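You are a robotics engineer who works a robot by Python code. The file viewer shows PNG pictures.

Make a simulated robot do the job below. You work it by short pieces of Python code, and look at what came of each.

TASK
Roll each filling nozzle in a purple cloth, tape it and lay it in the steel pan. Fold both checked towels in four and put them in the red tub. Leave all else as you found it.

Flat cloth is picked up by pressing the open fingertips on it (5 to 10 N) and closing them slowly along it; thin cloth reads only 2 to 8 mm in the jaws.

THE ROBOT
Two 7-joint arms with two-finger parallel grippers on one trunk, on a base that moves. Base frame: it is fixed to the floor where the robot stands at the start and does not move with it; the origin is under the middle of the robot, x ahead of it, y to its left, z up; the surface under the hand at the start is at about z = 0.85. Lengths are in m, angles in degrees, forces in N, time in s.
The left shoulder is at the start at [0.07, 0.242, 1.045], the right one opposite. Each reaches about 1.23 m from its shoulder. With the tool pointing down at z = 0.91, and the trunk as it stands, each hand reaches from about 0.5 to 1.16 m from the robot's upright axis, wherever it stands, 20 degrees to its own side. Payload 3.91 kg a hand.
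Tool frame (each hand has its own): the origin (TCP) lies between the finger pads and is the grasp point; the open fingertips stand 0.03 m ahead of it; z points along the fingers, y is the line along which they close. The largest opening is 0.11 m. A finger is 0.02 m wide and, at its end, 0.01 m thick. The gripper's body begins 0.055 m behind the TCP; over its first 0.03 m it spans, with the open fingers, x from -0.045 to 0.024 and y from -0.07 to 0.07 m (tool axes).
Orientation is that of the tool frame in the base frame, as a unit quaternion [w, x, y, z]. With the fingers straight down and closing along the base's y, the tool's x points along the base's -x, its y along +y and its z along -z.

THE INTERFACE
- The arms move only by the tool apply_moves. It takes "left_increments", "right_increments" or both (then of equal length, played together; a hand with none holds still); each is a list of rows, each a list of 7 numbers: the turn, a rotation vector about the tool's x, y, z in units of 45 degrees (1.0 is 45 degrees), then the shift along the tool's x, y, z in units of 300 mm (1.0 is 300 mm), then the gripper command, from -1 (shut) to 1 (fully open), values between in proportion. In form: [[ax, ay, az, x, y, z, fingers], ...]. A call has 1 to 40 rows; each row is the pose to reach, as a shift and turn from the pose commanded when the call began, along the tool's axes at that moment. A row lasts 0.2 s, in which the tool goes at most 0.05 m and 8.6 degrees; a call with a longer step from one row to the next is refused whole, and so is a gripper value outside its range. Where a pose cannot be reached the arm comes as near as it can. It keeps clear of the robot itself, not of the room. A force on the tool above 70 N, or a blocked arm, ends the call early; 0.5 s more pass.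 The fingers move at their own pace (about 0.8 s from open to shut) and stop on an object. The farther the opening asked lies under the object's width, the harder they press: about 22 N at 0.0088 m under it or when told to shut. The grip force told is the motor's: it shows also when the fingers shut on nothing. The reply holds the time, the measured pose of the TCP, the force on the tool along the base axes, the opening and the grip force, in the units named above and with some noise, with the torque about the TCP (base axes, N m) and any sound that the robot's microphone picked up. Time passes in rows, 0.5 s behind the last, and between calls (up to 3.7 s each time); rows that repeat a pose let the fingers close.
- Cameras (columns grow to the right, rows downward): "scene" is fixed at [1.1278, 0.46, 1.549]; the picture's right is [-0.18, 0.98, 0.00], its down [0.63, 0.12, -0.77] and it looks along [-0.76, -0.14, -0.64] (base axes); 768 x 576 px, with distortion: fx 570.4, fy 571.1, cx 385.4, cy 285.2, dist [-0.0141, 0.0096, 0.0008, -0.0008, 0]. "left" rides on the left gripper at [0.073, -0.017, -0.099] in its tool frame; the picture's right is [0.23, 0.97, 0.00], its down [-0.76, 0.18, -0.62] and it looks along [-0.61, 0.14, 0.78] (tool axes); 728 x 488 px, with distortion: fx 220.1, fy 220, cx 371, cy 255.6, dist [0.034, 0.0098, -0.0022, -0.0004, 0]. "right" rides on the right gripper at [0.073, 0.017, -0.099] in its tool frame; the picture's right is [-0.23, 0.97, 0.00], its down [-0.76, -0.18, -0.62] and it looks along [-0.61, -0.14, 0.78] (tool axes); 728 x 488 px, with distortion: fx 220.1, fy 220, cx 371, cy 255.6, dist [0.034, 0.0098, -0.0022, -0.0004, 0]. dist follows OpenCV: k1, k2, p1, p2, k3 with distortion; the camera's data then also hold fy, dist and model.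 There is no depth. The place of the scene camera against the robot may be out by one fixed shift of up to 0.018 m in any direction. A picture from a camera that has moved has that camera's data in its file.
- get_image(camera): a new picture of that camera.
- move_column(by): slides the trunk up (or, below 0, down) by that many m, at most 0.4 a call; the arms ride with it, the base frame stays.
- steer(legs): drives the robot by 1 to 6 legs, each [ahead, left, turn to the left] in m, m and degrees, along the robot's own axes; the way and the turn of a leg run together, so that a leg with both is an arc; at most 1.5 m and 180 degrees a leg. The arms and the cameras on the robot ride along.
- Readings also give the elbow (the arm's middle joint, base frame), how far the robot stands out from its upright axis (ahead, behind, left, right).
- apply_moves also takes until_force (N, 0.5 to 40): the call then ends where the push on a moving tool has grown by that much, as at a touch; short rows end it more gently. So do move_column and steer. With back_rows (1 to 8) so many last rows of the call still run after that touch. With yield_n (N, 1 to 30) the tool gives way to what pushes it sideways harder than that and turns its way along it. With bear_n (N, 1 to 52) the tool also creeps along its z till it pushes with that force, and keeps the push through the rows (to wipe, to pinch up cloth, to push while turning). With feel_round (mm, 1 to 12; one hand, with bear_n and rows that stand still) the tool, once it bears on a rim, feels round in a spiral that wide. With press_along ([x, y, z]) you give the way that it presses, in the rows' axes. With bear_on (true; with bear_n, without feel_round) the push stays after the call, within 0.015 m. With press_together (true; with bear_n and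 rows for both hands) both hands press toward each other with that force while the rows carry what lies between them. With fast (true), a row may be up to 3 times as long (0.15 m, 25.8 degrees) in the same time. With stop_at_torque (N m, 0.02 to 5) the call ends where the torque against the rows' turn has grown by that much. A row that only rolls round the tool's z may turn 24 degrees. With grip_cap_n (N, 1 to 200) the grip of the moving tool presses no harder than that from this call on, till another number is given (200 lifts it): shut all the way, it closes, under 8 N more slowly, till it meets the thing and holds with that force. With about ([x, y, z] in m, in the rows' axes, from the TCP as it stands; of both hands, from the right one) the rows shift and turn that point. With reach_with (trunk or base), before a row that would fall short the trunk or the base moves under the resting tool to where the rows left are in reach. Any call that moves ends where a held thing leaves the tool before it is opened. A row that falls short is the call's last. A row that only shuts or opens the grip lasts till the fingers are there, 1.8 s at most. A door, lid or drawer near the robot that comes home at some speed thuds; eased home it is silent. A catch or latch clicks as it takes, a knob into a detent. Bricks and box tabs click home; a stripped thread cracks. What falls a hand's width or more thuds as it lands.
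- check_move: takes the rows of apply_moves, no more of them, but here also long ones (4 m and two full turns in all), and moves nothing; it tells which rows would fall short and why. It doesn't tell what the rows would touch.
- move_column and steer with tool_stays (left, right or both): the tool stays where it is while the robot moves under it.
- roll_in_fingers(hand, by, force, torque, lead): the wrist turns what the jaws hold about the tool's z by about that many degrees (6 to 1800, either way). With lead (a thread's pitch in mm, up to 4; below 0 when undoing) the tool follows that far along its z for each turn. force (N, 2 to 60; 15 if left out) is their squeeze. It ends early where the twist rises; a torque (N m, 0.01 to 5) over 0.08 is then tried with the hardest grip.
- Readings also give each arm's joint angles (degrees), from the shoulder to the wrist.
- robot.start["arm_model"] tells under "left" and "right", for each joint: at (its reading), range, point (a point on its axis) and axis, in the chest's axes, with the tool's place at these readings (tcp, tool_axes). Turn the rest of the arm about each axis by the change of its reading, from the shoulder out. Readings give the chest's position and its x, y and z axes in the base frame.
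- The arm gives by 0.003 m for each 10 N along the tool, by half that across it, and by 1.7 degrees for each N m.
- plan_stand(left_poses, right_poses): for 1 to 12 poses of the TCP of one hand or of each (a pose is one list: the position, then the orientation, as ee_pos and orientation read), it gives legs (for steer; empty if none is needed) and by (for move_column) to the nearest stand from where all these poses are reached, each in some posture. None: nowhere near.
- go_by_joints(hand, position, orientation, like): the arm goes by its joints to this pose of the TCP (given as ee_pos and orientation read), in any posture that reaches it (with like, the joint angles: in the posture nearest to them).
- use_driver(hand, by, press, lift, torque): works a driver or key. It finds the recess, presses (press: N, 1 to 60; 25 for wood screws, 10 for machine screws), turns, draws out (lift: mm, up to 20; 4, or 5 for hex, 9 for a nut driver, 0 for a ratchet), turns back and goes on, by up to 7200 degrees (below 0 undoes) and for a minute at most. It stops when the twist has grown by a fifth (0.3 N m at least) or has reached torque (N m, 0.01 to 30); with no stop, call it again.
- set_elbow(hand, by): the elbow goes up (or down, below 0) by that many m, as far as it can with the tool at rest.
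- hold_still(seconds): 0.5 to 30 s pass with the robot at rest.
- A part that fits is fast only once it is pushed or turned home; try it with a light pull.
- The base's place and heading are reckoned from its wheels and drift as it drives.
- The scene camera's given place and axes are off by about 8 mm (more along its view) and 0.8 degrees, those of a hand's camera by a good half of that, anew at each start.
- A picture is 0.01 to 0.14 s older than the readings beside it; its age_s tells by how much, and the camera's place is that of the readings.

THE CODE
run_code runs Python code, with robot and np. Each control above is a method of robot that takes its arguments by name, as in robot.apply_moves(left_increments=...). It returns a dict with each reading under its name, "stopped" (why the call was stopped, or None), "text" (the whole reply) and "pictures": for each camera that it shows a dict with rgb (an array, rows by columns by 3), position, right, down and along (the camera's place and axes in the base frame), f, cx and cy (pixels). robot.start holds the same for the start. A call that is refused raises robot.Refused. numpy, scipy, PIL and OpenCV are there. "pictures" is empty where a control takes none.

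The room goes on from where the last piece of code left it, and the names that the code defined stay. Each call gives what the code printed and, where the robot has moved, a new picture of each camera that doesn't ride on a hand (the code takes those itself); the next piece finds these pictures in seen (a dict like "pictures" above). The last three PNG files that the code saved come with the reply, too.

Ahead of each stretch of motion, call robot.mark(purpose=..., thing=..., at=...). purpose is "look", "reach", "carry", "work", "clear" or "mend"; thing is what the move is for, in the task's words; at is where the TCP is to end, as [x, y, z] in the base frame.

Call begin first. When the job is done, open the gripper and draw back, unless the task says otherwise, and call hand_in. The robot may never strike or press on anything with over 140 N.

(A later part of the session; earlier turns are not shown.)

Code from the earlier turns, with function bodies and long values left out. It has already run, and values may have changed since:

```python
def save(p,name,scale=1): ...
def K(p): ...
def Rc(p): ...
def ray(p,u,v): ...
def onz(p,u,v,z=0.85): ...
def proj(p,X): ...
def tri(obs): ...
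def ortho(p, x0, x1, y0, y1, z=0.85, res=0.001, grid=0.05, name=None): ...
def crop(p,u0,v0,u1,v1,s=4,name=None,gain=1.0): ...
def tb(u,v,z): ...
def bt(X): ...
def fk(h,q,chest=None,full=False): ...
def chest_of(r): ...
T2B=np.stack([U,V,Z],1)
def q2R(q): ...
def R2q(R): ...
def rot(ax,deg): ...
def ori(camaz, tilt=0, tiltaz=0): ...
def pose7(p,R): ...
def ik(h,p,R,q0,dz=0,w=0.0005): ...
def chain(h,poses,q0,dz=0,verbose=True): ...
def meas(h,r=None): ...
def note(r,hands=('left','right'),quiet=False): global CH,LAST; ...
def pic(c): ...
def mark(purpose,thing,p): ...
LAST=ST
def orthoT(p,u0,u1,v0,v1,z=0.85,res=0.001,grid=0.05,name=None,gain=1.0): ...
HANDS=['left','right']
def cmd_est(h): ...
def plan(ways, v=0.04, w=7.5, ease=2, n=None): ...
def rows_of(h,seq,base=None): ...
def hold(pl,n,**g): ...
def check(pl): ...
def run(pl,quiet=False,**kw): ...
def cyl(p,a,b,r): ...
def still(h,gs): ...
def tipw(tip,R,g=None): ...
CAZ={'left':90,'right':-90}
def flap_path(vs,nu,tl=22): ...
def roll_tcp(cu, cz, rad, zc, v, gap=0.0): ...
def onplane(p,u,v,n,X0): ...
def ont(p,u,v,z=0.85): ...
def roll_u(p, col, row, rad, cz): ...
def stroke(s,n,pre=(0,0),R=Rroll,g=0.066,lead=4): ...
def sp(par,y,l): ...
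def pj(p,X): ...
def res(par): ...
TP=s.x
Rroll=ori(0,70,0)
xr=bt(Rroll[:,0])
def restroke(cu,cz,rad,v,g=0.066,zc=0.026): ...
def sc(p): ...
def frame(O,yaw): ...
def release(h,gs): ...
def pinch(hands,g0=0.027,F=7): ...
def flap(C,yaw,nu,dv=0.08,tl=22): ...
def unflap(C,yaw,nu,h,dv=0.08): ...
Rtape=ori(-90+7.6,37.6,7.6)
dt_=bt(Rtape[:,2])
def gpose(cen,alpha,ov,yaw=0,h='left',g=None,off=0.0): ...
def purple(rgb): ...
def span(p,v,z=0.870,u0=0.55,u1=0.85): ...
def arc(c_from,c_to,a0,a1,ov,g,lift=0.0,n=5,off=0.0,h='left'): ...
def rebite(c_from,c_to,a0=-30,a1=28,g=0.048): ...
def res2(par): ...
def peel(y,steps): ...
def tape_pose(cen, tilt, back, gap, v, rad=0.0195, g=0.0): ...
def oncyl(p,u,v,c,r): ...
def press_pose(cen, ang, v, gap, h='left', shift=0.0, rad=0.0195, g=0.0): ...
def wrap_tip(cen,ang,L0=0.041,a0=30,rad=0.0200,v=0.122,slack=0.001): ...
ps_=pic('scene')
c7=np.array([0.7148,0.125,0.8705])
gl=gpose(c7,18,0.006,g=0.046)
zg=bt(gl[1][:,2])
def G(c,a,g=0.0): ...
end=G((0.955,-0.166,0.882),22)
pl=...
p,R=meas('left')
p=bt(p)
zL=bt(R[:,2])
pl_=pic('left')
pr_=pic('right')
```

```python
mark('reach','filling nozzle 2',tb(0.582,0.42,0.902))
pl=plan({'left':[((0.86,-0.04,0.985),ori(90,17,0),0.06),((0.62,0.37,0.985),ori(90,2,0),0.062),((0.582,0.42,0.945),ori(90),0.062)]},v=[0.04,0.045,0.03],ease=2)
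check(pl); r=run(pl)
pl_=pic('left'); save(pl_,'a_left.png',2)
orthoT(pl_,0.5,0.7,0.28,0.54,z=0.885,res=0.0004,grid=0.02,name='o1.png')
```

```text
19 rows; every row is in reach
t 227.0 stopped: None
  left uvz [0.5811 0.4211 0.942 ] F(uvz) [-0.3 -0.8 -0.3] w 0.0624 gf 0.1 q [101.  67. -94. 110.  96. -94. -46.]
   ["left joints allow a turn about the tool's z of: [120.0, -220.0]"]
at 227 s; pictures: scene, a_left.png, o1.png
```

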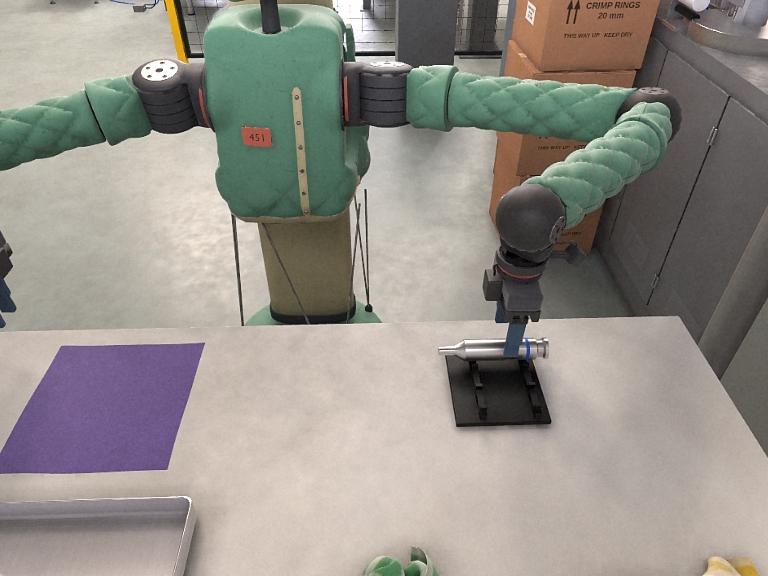

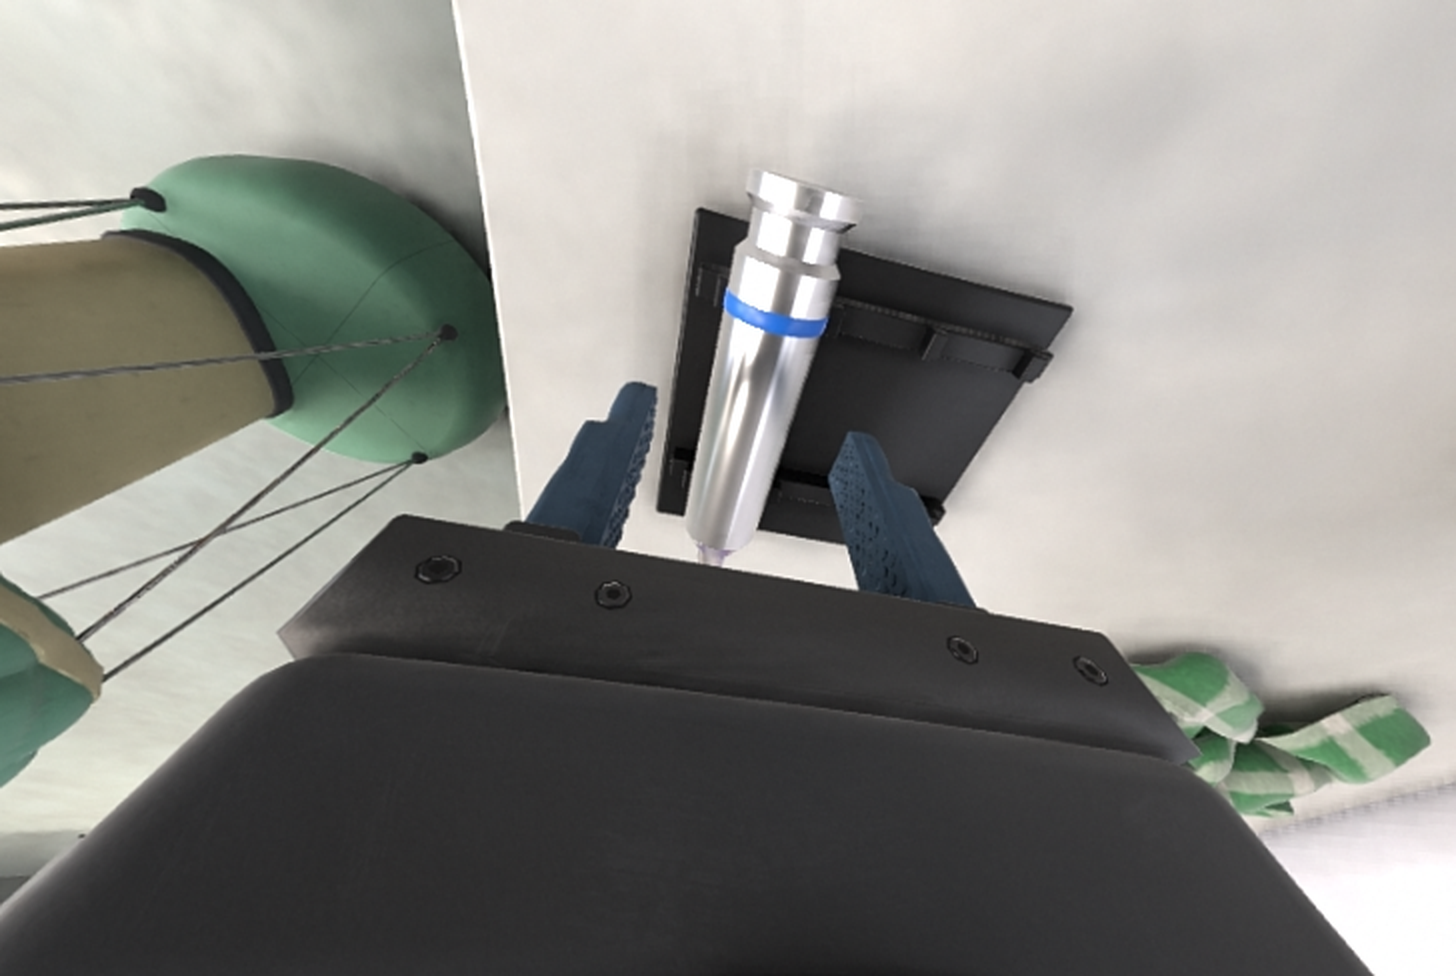

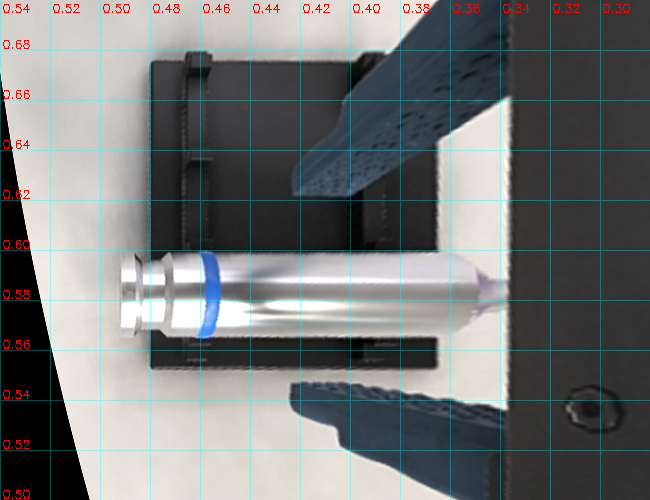

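```python
ps_=pic('scene'); pr_=pic('right')
print('cloth 2 corners', ont(sc(ps_),61,345.5,0.851),ont(sc(ps_),204.5,343,0.851),ont(sc(ps_),167.5,469,0.851), ont(pr_,205.5,264,0.851))
pl=plan({'left':[((0.582,0.42,0.903),ori(90),0.05)]},v=0.014,ease=1)
hold(pl,1,left=0.04); hold(pl,3,left=0.0)
r=run(pl)
mark('carry','filling nozzle 2',tb(0.629,-0.173,0.884))
pl=plan({'left':[((0.582,0.418,0.93),ori(90),0),((0.59,0.33,0.95),ori(90),0),((0.625,-0.12,0.935),ori(90),0),((0.629,-0.173,0.895),ori(90),0)]},v=[0.014,0.035,0.045,0.022],ease=2)
check(pl); r=run(pl)
pl_=pic('left'); pr_=pic('right'); save(pl_,'a_left.png',2)
orthoT(pl_,0.48,0.80,-0.36,0.0,z=0.851,res=0.0005,grid=0.02,name='o1.png')
```

```text
cloth 2 corners [ 0.5176 -0.3129  0.851 ] [ 0.5191 -0.0699  0.851 ] [ 0.7611 -0.0697  0.851 ] [ 0.7596 -0.3033  0.851 ]
t 229.7 stopped: None
  left uvz [0.5826 0.4198 0.9031] F(uvz) [ 0.3 -1.5  0.9] w 0.0344 gf 21.6 q [ 98.  67. -95. 111.  94. -91. -46.]
   ["left joints allow a turn about the tool's z of: [120.0, -220.0]"]
20 rows; every row is in reach
t 234.6 stopped: None
  left uvz [ 0.6292 -0.1749  0.893 ] F(uvz) [-0.2 -0.2 -2.8] w 0.0344 gf 21.7 q [ 97.  10. -95.  88.  97. -87. -12.]
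   ["left joints allow a turn about the tool's z of: [160.0, -210.0]"]
at 235 s; pictures: scene, a_left.png, o1.png
```

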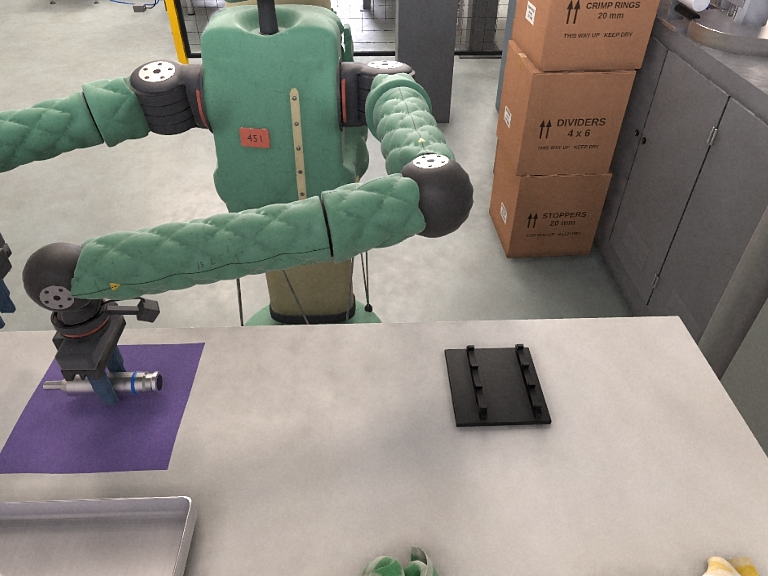

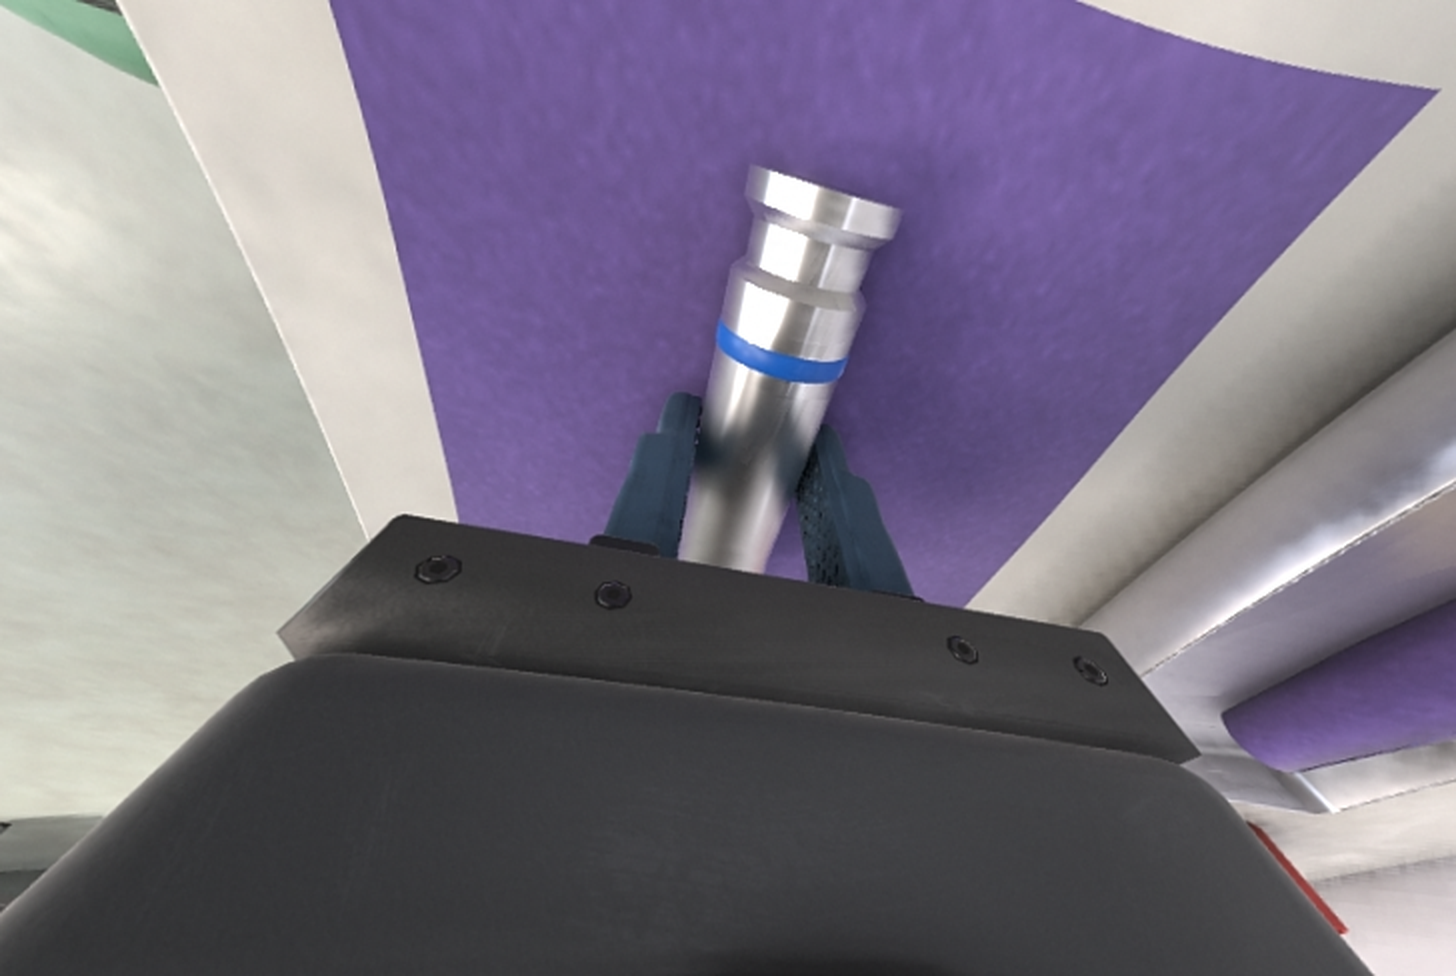

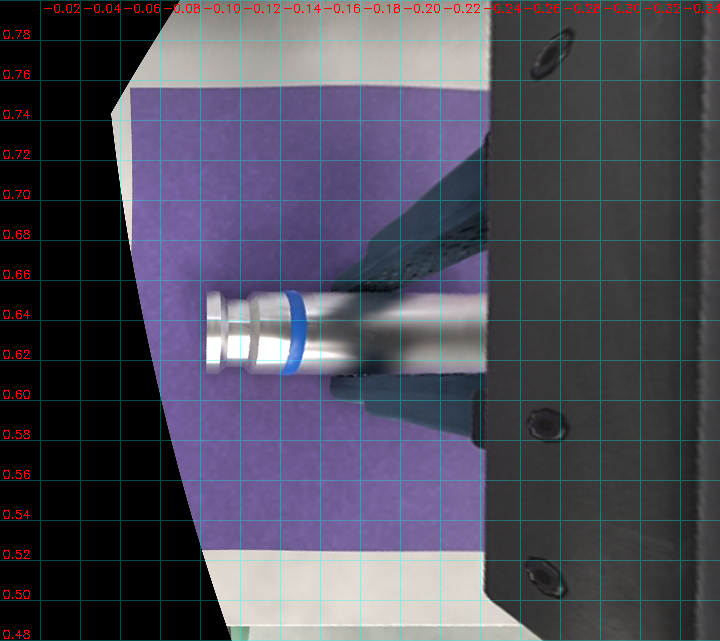

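```python
r=run({'left':[(np.array([0.630,-0.172,z]),ori(90),0.0) for z in (0.890,0.8875,0.8855,0.884,0.8825)]},until_force=2.5)
release('left',[0.036,0.040,0.044,0.048])
p=bt(meas('left')[0])
C=frame((0.523,-0.185),0)
mark('reach','purple cloth 2',T2B@C(0.018,0.08,0.884))
pl=plan({'left':[(p+[0,0,0.038],ori(90),0.052),(C(0.06,0.05,0.925),ori(90),0.04),(C(0.018,0.08,0.90),ori(90),0.027),(C(0.018,0.08,0.885),ori(90),0.027)],
         'right':[(None,None,0.027),(C(0.018,-0.13,0.935),ori(-90),0.027),(C(0.018,-0.08,0.90),ori(-90),0.027),(C(0.018,-0.08,0.885),ori(-90),0.027)]},v=[0.014,0.03,0.025,0.01],ease=1)
check(pl); r=run(pl)
pl_=pic('left'); pr_=pic('right'); ps_=pic('scene')
orthoT(pl_,0.48,0.80,-0.36,0.0,z=0.851,res=0.0005,grid=0.02,name='o1.png'); orthoT(pr_,0.48,0.80,-0.36,0.0,z=0.851,res=0.0005,grid=0.02,name='o2.png',gain=1.3)
```

```text
t 236.3 stopped: stopped in row 5 (left hand): the force on the tool changed by as much as was asked; the commanded pose now lies on the row's line, as far along as the tool got
  left uvz [ 0.631  -0.1718  0.8835] F(uvz) [-0.7  0.1 -0.8] w 0.0344 gf 21.8 q [ 96.  10. -95.  88.  96. -86. -12.]
   ["left joints allow a turn about the tool's z of: [160.0, -210.0]", "stopped in row 5 (left hand): the force on the tool changed by as much as was asked; the commanded pose now lies on the row's line, as far along as the tool got"]
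   ["left joints allow a turn about the tool's z of: [160.0, -210.0]"]
10 rows; every row is in reach
t 239.9 stopped: None
  left uvz [ 0.5403 -0.1052  0.8842] F(uvz) [-0.3 -0.  -0.2] w 0.0269 gf 0.0 q [ 97.  19. -94. 106.  95. -86.  -3.]
  right uvz [ 0.5412 -0.2651  0.8844] F(uvz) [ 0.  -0.3 -0.4] w 0.0249 gf 0.0 q [ 73.  57. -66. 120. -94. 103. 150.]
   ["left joints allow a turn about the tool's z of: [160.0, -210.0]", "right joints allow a turn about the tool's z of: [20.0, -320.0]"]
at 240 s; pictures: scene, o1.png, o2.png
```

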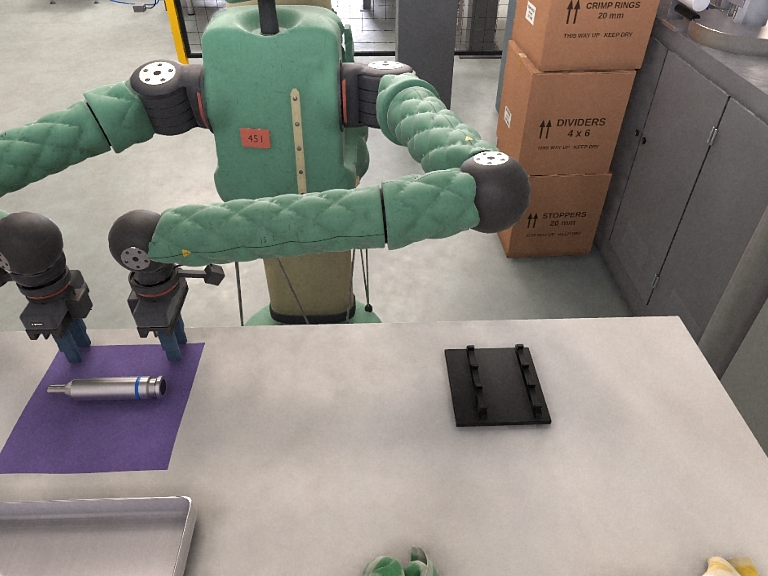

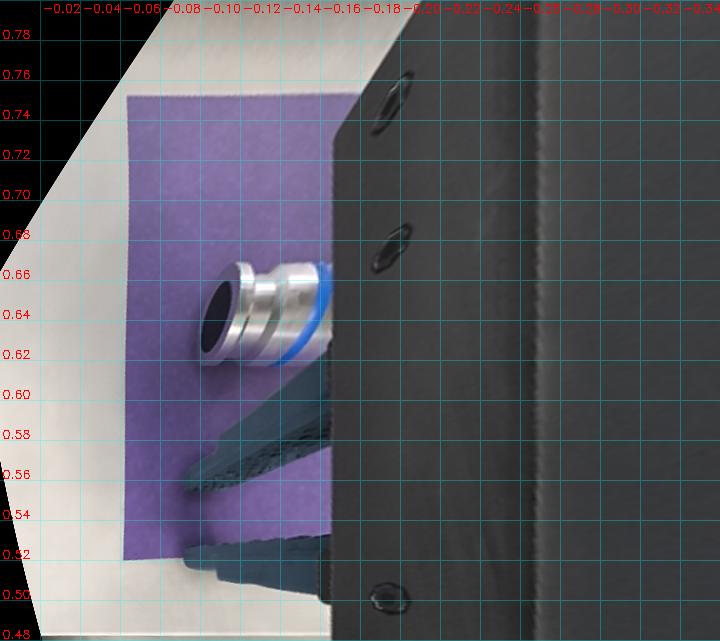

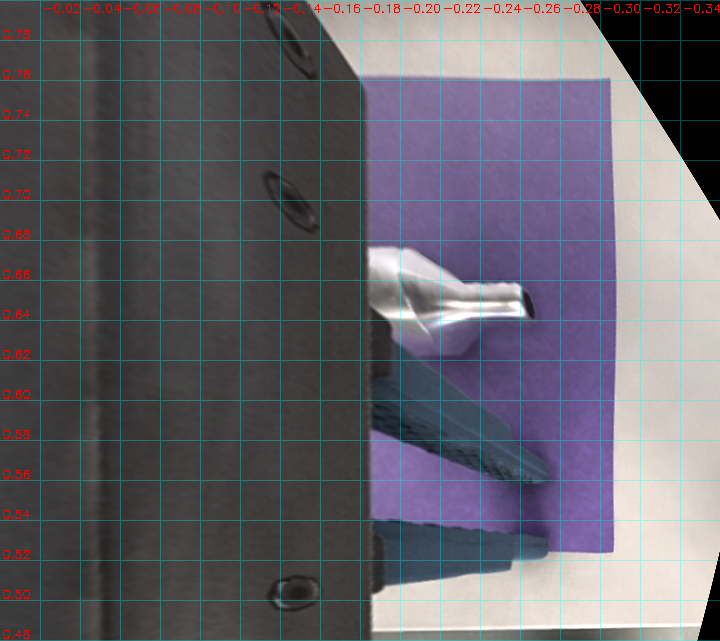

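```python
mark('work','purple cloth 2',T2B@C(0.018,0.08,0.881))
r=pinch(HANDS)
ok=all(LAST[h+'_grip_width']>0.0008 and LAST[h+'_grasp_force']>7 for h in HANDS); print(ok)
if ok:
    pl=plan({h:[(C(0.010,0.08*s,0.8845),ori(CAZ[h]),0.0),(C(-0.002,0.08*s,0.885),ori(CAZ[h]),0.0)] for h,s in (('left',1),('right',-1))},v=0.005,ease=1)
    r=run(pl)
pl_=pic('left'); pr_=pic('right'); ps_=pic('scene')
orthoT(pl_,0.48,0.80,-0.36,0.0,z=0.868,res=0.0005,grid=0.02,name='o1.png'); orthoT(pr_,0.48,0.80,-0.36,0.0,z=0.868,res=0.0005,grid=0.02,name='o2.png',gain=1.3)
```

```text
t 243.0 stopped: None
  left uvz [ 0.5406 -0.1056  0.881 ] F(uvz) [-1.  -0.5  8.8] w 0.0064 gf 12.8 q [ 97.  19. -95. 106.  95. -86.  -3.]
  right uvz [ 0.541  -0.265   0.8809] F(uvz) [ 0.2 -0.1  8. ] w 0.002 gf 21.9 q [ 73.  57. -66. 120. -94. 102. 150.]
   ["left joints allow a turn about the tool's z of: [160.0, -210.0]", "right joints allow a turn about the tool's z of: [20.0, -320.0]"]
True
t 244.5 stopped: None
  left uvz [ 0.5209 -0.1054  0.8854] F(uvz) [-0.3 -1.5 -0.2] w 0.0064 gf 13.0 q [ 97.  19. -94. 108.  95. -86.  -1.]
  right uvz [ 0.5208 -0.2653  0.8846] F(uvz) [ 0.1  1.3 -0.2] w 0.002 gf 22.2 q [ 73.  58. -65. 122. -93. 103. 152.]
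   ["left joints allow a turn about the tool's z of: [170.0, -170.0]", "right joints allow a turn about the tool's z of: [20.0, -320.0]"]
at 245 s; pictures: scene, o1.png, o2.png
```

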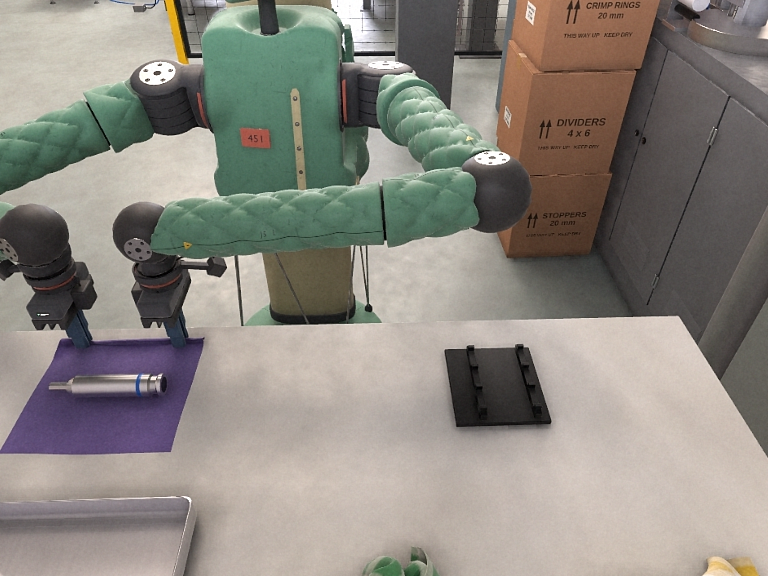

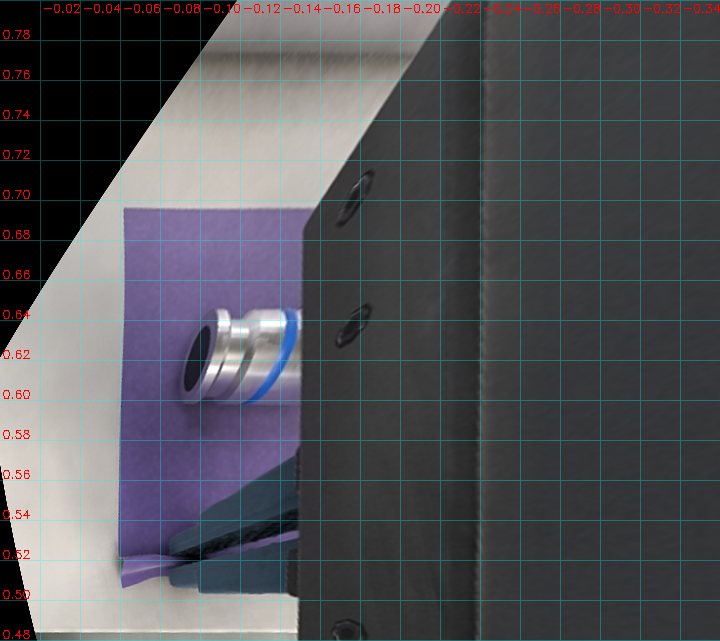

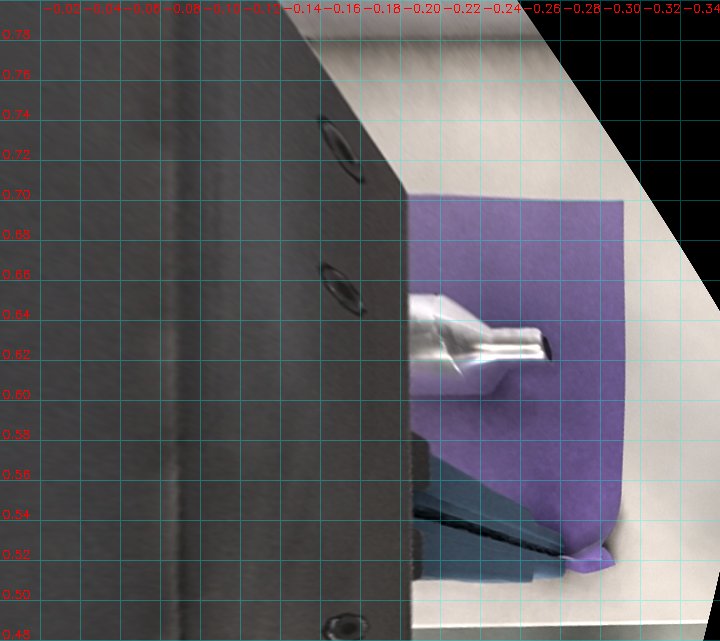

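```python
nu2=0.6215
C0=frame((nu2,-0.185),0)
pts=[(-0.088,0.862,0),(-0.069,0.885,0),(-0.045,0.906,4.4),(-0.018,0.914,11),(0.011,0.905,17.6),(0.028,0.891,22),(0.039,0.878,22)]
pl=plan({h:[tipw(C0(du,0.08*s,z),ori(CAZ[h],t,180),0) for du,z,t in pts] for h,s in (('left',1),('right',-1))},v=0.014,w=4)
mark('work','purple cloth 2',T2B@pl['left'][-1][0])
check(pl); r=run(pl)
pl_=pic('left'); pr_=pic('right'); ps_=pic('scene')
crop(pl_,260,20,540,300,3,'b_left.png',1.1); crop(pr_,200,20,480,300,3,'b_right.png',1.3); crop(ps_,0,320,220,480,4,'b_scene.png',1.2)
```

```text
16 rows; every row is in reach
t 248.2 stopped: None
  left uvz [ 0.6715 -0.1058  0.9049] F(uvz) [-1.  -1.   0.1] w 0.0062 gf 12.7 q [  93.   12.  -91.   76.  113. -100.  -24.]
  right uvz [ 0.6718 -0.2643  0.9047] F(uvz) [ 0.1  0.4 -0.3] w 0.002 gf 22.2 q [ 96.  45. -95.  90. -70. 104. 136.]
   ["left joints allow a turn about the tool's z of: [150.0, -220.0]", "right joints allow a turn about the tool's z of: [40.0, -310.0]"]
at 248 s; pictures: scene, b_left.png, b_right.png, b_scene.png
```

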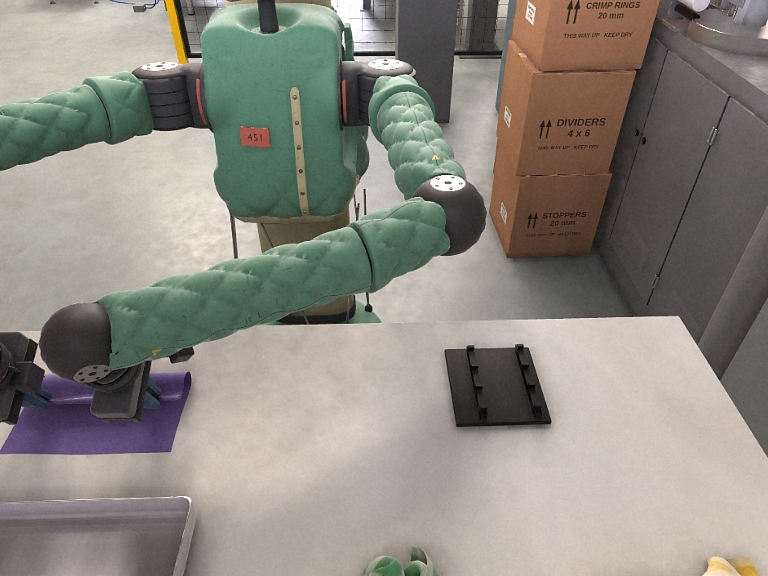

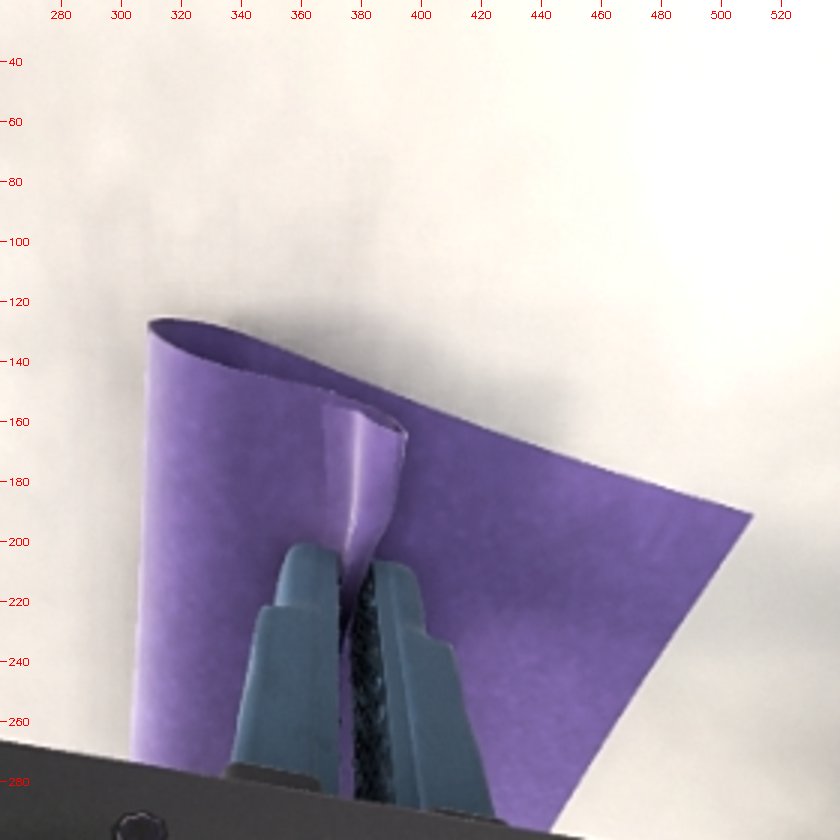

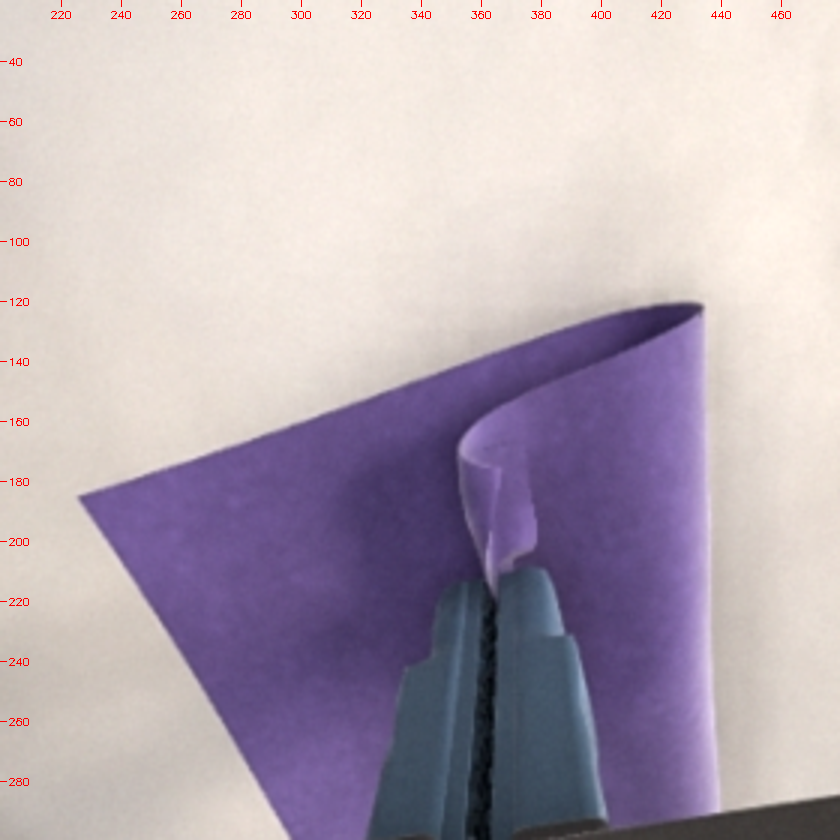

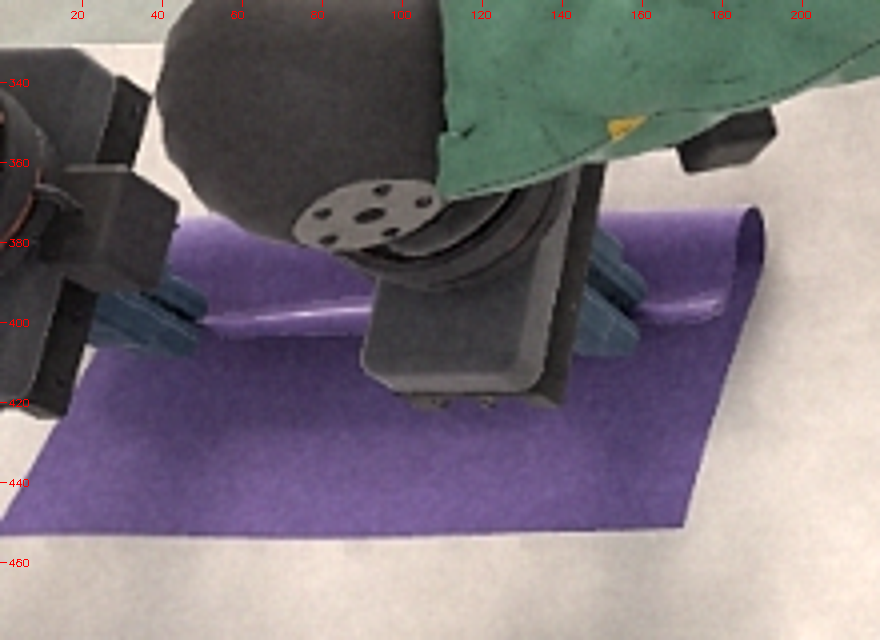

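```python
print(roll_u(ps_,170,372,0.0195,0.869), span(pl_,-0.10,0.869,0.5,0.66), span(pr_,-0.24,0.869,0.5,0.66))
ways={}
for h,s in (('left',1),('right',-1)):
    R=ori(CAZ[h],22,180)
    ways[h]=[tipw(C0(0.050,s*0.08,0.876),R,0.028),tipw(C0(0.072,s*0.08,0.879),R,0.035),tipw(C0(0.078,s*0.085,0.91),ori(CAZ[h],12,180),0.04)]
mark('clear','purple cloth 2',T2B@ways['left'][-1][0])
r=run(plan(ways,v=[0.006,0.012,0.02],ease=1))
pl_=pic('left'); pr_=pic('right'); ps_=pic('scene')
crop(pl_,240,40,520,320,3,'b_left.png',1.1); crop(pr_,220,40,500,320,3,'b_right.png',1.3); crop(ps_,0,320,220,480,4,'b_scene.png',1.2)
```

```text
0.62553457770215 (np.float64(0.607), np.float64(0.66), np.float64(0.6335)) (np.float64(0.6095), np.float64(0.645), np.float64(0.6272))
t 250.8 stopped: None
  left uvz [ 0.7052 -0.0995  0.9399] F(uvz) [-0.6 -0.5 -0.3] w 0.0395 gf 0.1 q [ 97.  12. -92.  76. 107. -96. -25.]
  right uvz [ 0.7052 -0.2702  0.9395] F(uvz) [ 0.3 -0.2  0. ] w 0.0395 gf 0.0 q [ 99.  45. -95.  89. -76. 100. 135.]
   ["left joints allow a turn about the tool's z of: [140.0, -220.0]", "right joints allow a turn about the tool's z of: [40.0, -300.0]"]
at 251 s; pictures: scene, b_left.png, b_right.png, b_scene.png
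```

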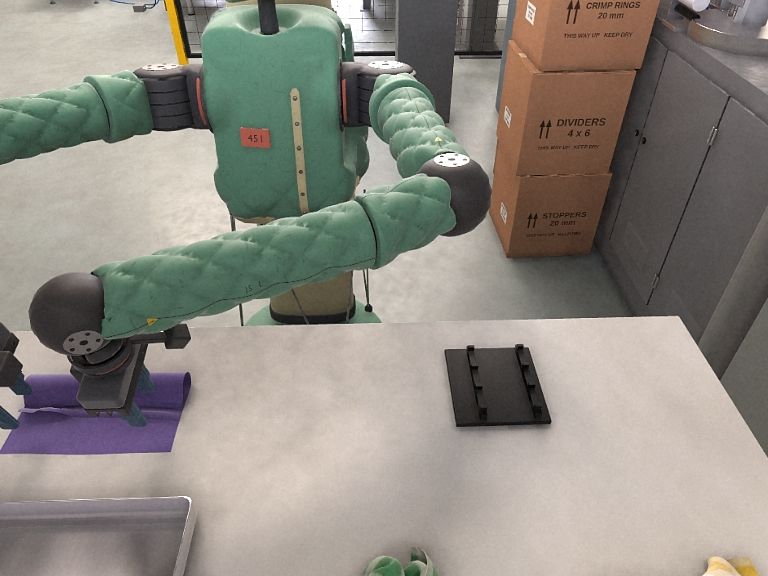

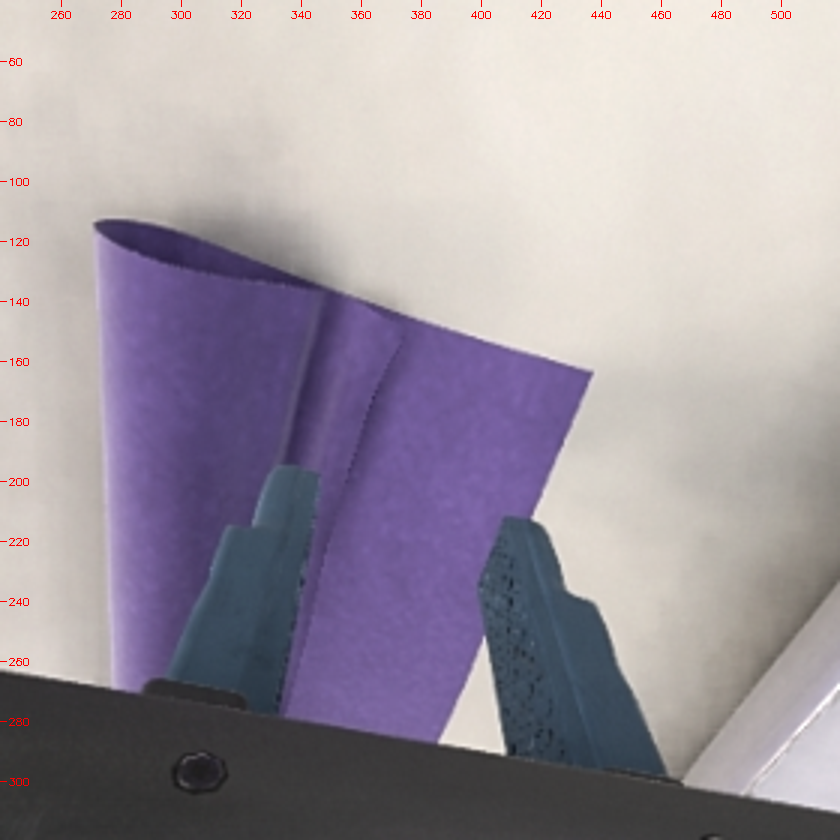

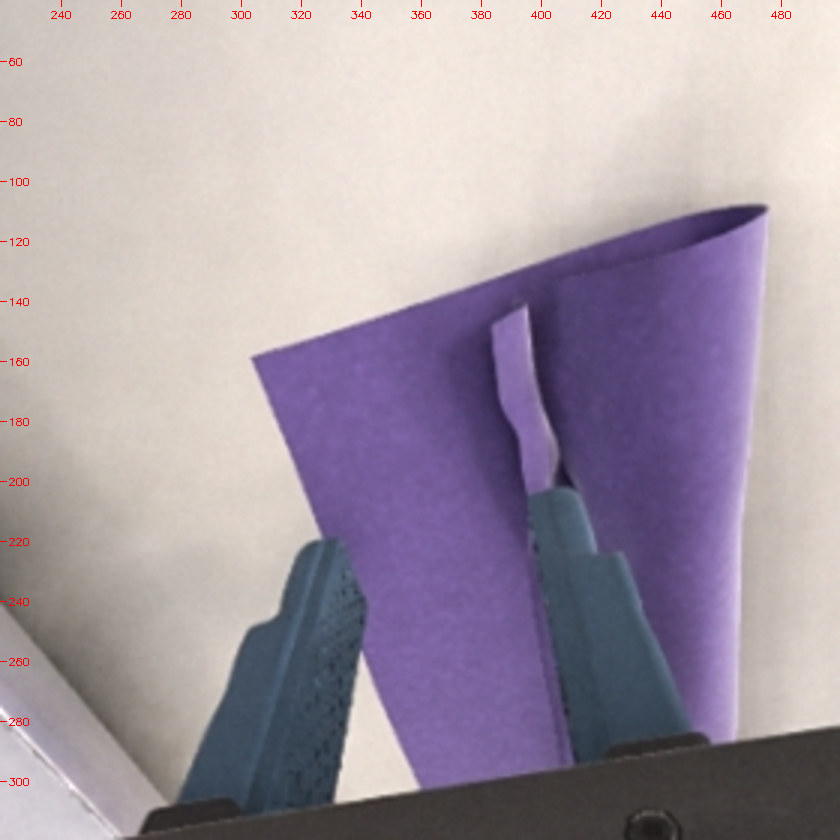

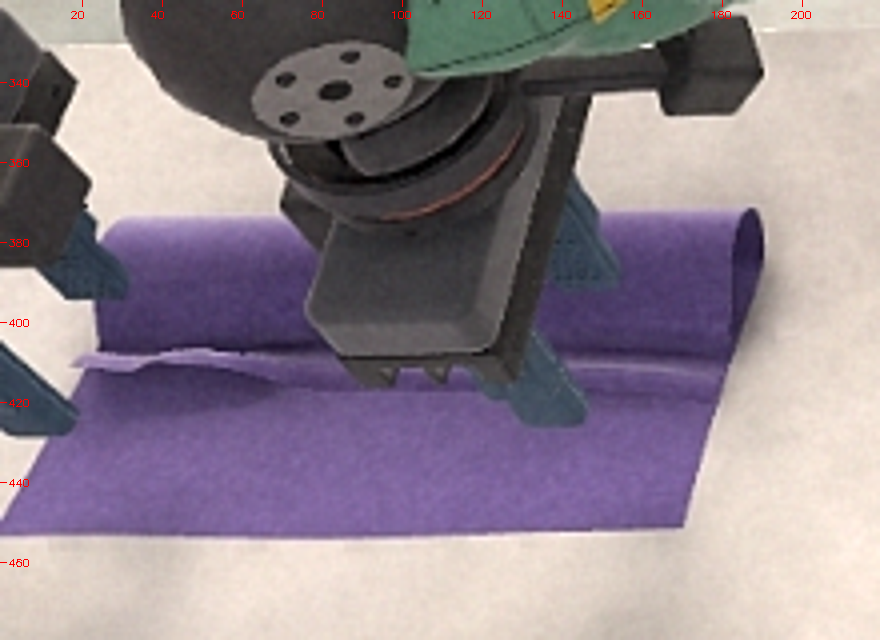

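```python
cu=roll_u(ps_,60,373.5,0.0195,0.869)-0.003; print(cu, span(pl_,-0.11,0.869,0.55,0.66), span(pr_,-0.24,0.869,0.55,0.66))
print('dt_',dt_,'tool z',bt(Rtape[:,2]), sp(TP,TP[2],0), sp(TP,TP[2],0.041))
tip2=np.array([0.618,-0.5626,0.966]); zt=bt(Rtape[:,2])
pre2=tip2-zt*(0.03+0.02)
a=roll_tcp(0.6245,0.869,0.0187,0.023,-0.172,0.002)
pl=plan({'left':[((0.68,-0.11,0.965),ori(70,5,0),0.05),((0.62,-0.16,0.955),ori(25,45,0),0.06),(a+xr*0.014,Rroll,0.066),(a,Rroll,0.066)],
         'right':[((0.67,-0.36,1.01),ori(-88,2,0),0.035),((0.60,-0.52,1.045),ori(-84,27,7),0.03),(pre2-zt*0.012,Rtape,0.026),(pre2,Rtape,0.026)]},v=[0.04,0.04,0.03,0.008],w=7.5,ease=2)
print(min(np.linalg.norm((a_[0]-0.1*bt(a_[1][:,2]))-(b_[0]-0.1*bt(b_[1][:,2]))) for a_,b_ in zip(pl['left'],pl['right'])))
check(pl)
```

```text
0.620477849325484 (np.float64(0.6075), np.float64(0.654), np.float64(0.6307)) (np.float64(0.6095), np.float64(0.6535), np.float64(0.6315))
dt_ [ 0.6048  0.0807 -0.7923] tool z [ 0.6048  0.0807 -0.7923] [ 0.6415 -0.5611  0.9333] [ 0.6167 -0.5644  0.9658]
0.17826002374261674
20 rows; every row is in reach
at 251 s; pictures: scene
```

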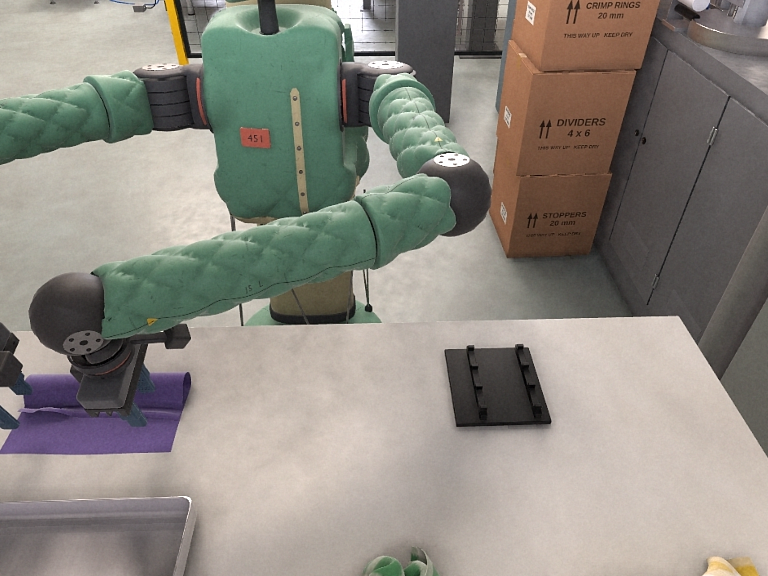

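```python
a=roll_tcp(0.628,0.869,0.0187,0.023,-0.172,0.002)
pl=plan({'left':[((0.68,-0.11,0.965),ori(70,5,0),0.05),((0.62,-0.16,0.955),ori(25,45,0),0.06),(a+xr*0.014,Rroll,0.066),(a,Rroll,0.066)],
         'right':[((0.67,-0.36,1.01),ori(-88,2,0),0.035),((0.60,-0.52,1.045),ori(-84,27,7),0.03),(pre2-zt*0.012,Rtape,0.026),(pre2,Rtape,0.026)]},v=[0.04,0.04,0.03,0.008],w=7.5,ease=2)
mark('reach','purple cloth 2',T2B@a)
r=run(pl)
pl_=pic('left'); pr_=pic('right'); ps_=pic('scene')
save(pl_,'a_left.png',2); crop(pr_,280,130,460,310,5,'b_right.png',1.3); crop(ps_,0,320,220,480,4,'b_scene.png',1.2)
print(pj(pr_,[tip2,tip2+[0,0.012,0],tip2-[0,0.012,0]]))
```

```text
t 255.5 stopped: None
  left uvz [ 0.6168 -0.1721  0.9054] F(uvz) [ 2.2  2.1 -0.6] w 0.0652 gf 0.0 q [ 112.    4. -120.  112.   34.  -85.  -56.]
  right uvz [ 0.5874 -0.5669  1.0054] F(uvz) [-0.3  0.1 -0.1] w 0.0266 gf 0.1 q [100.  87. -87. 114. -98.  66. 112.]
   ["left joints allow a turn about the tool's z of: [100.0, -300.0]", "right joints allow a turn about the tool's z of: [60.0, -280.0]"]
[[370.1313 211.2863]
 [372.1453 224.6627]
 [367.8986 196.4464]]
at 255 s; pictures: scene, a_left.png, b_right.png, b_scene.png
```

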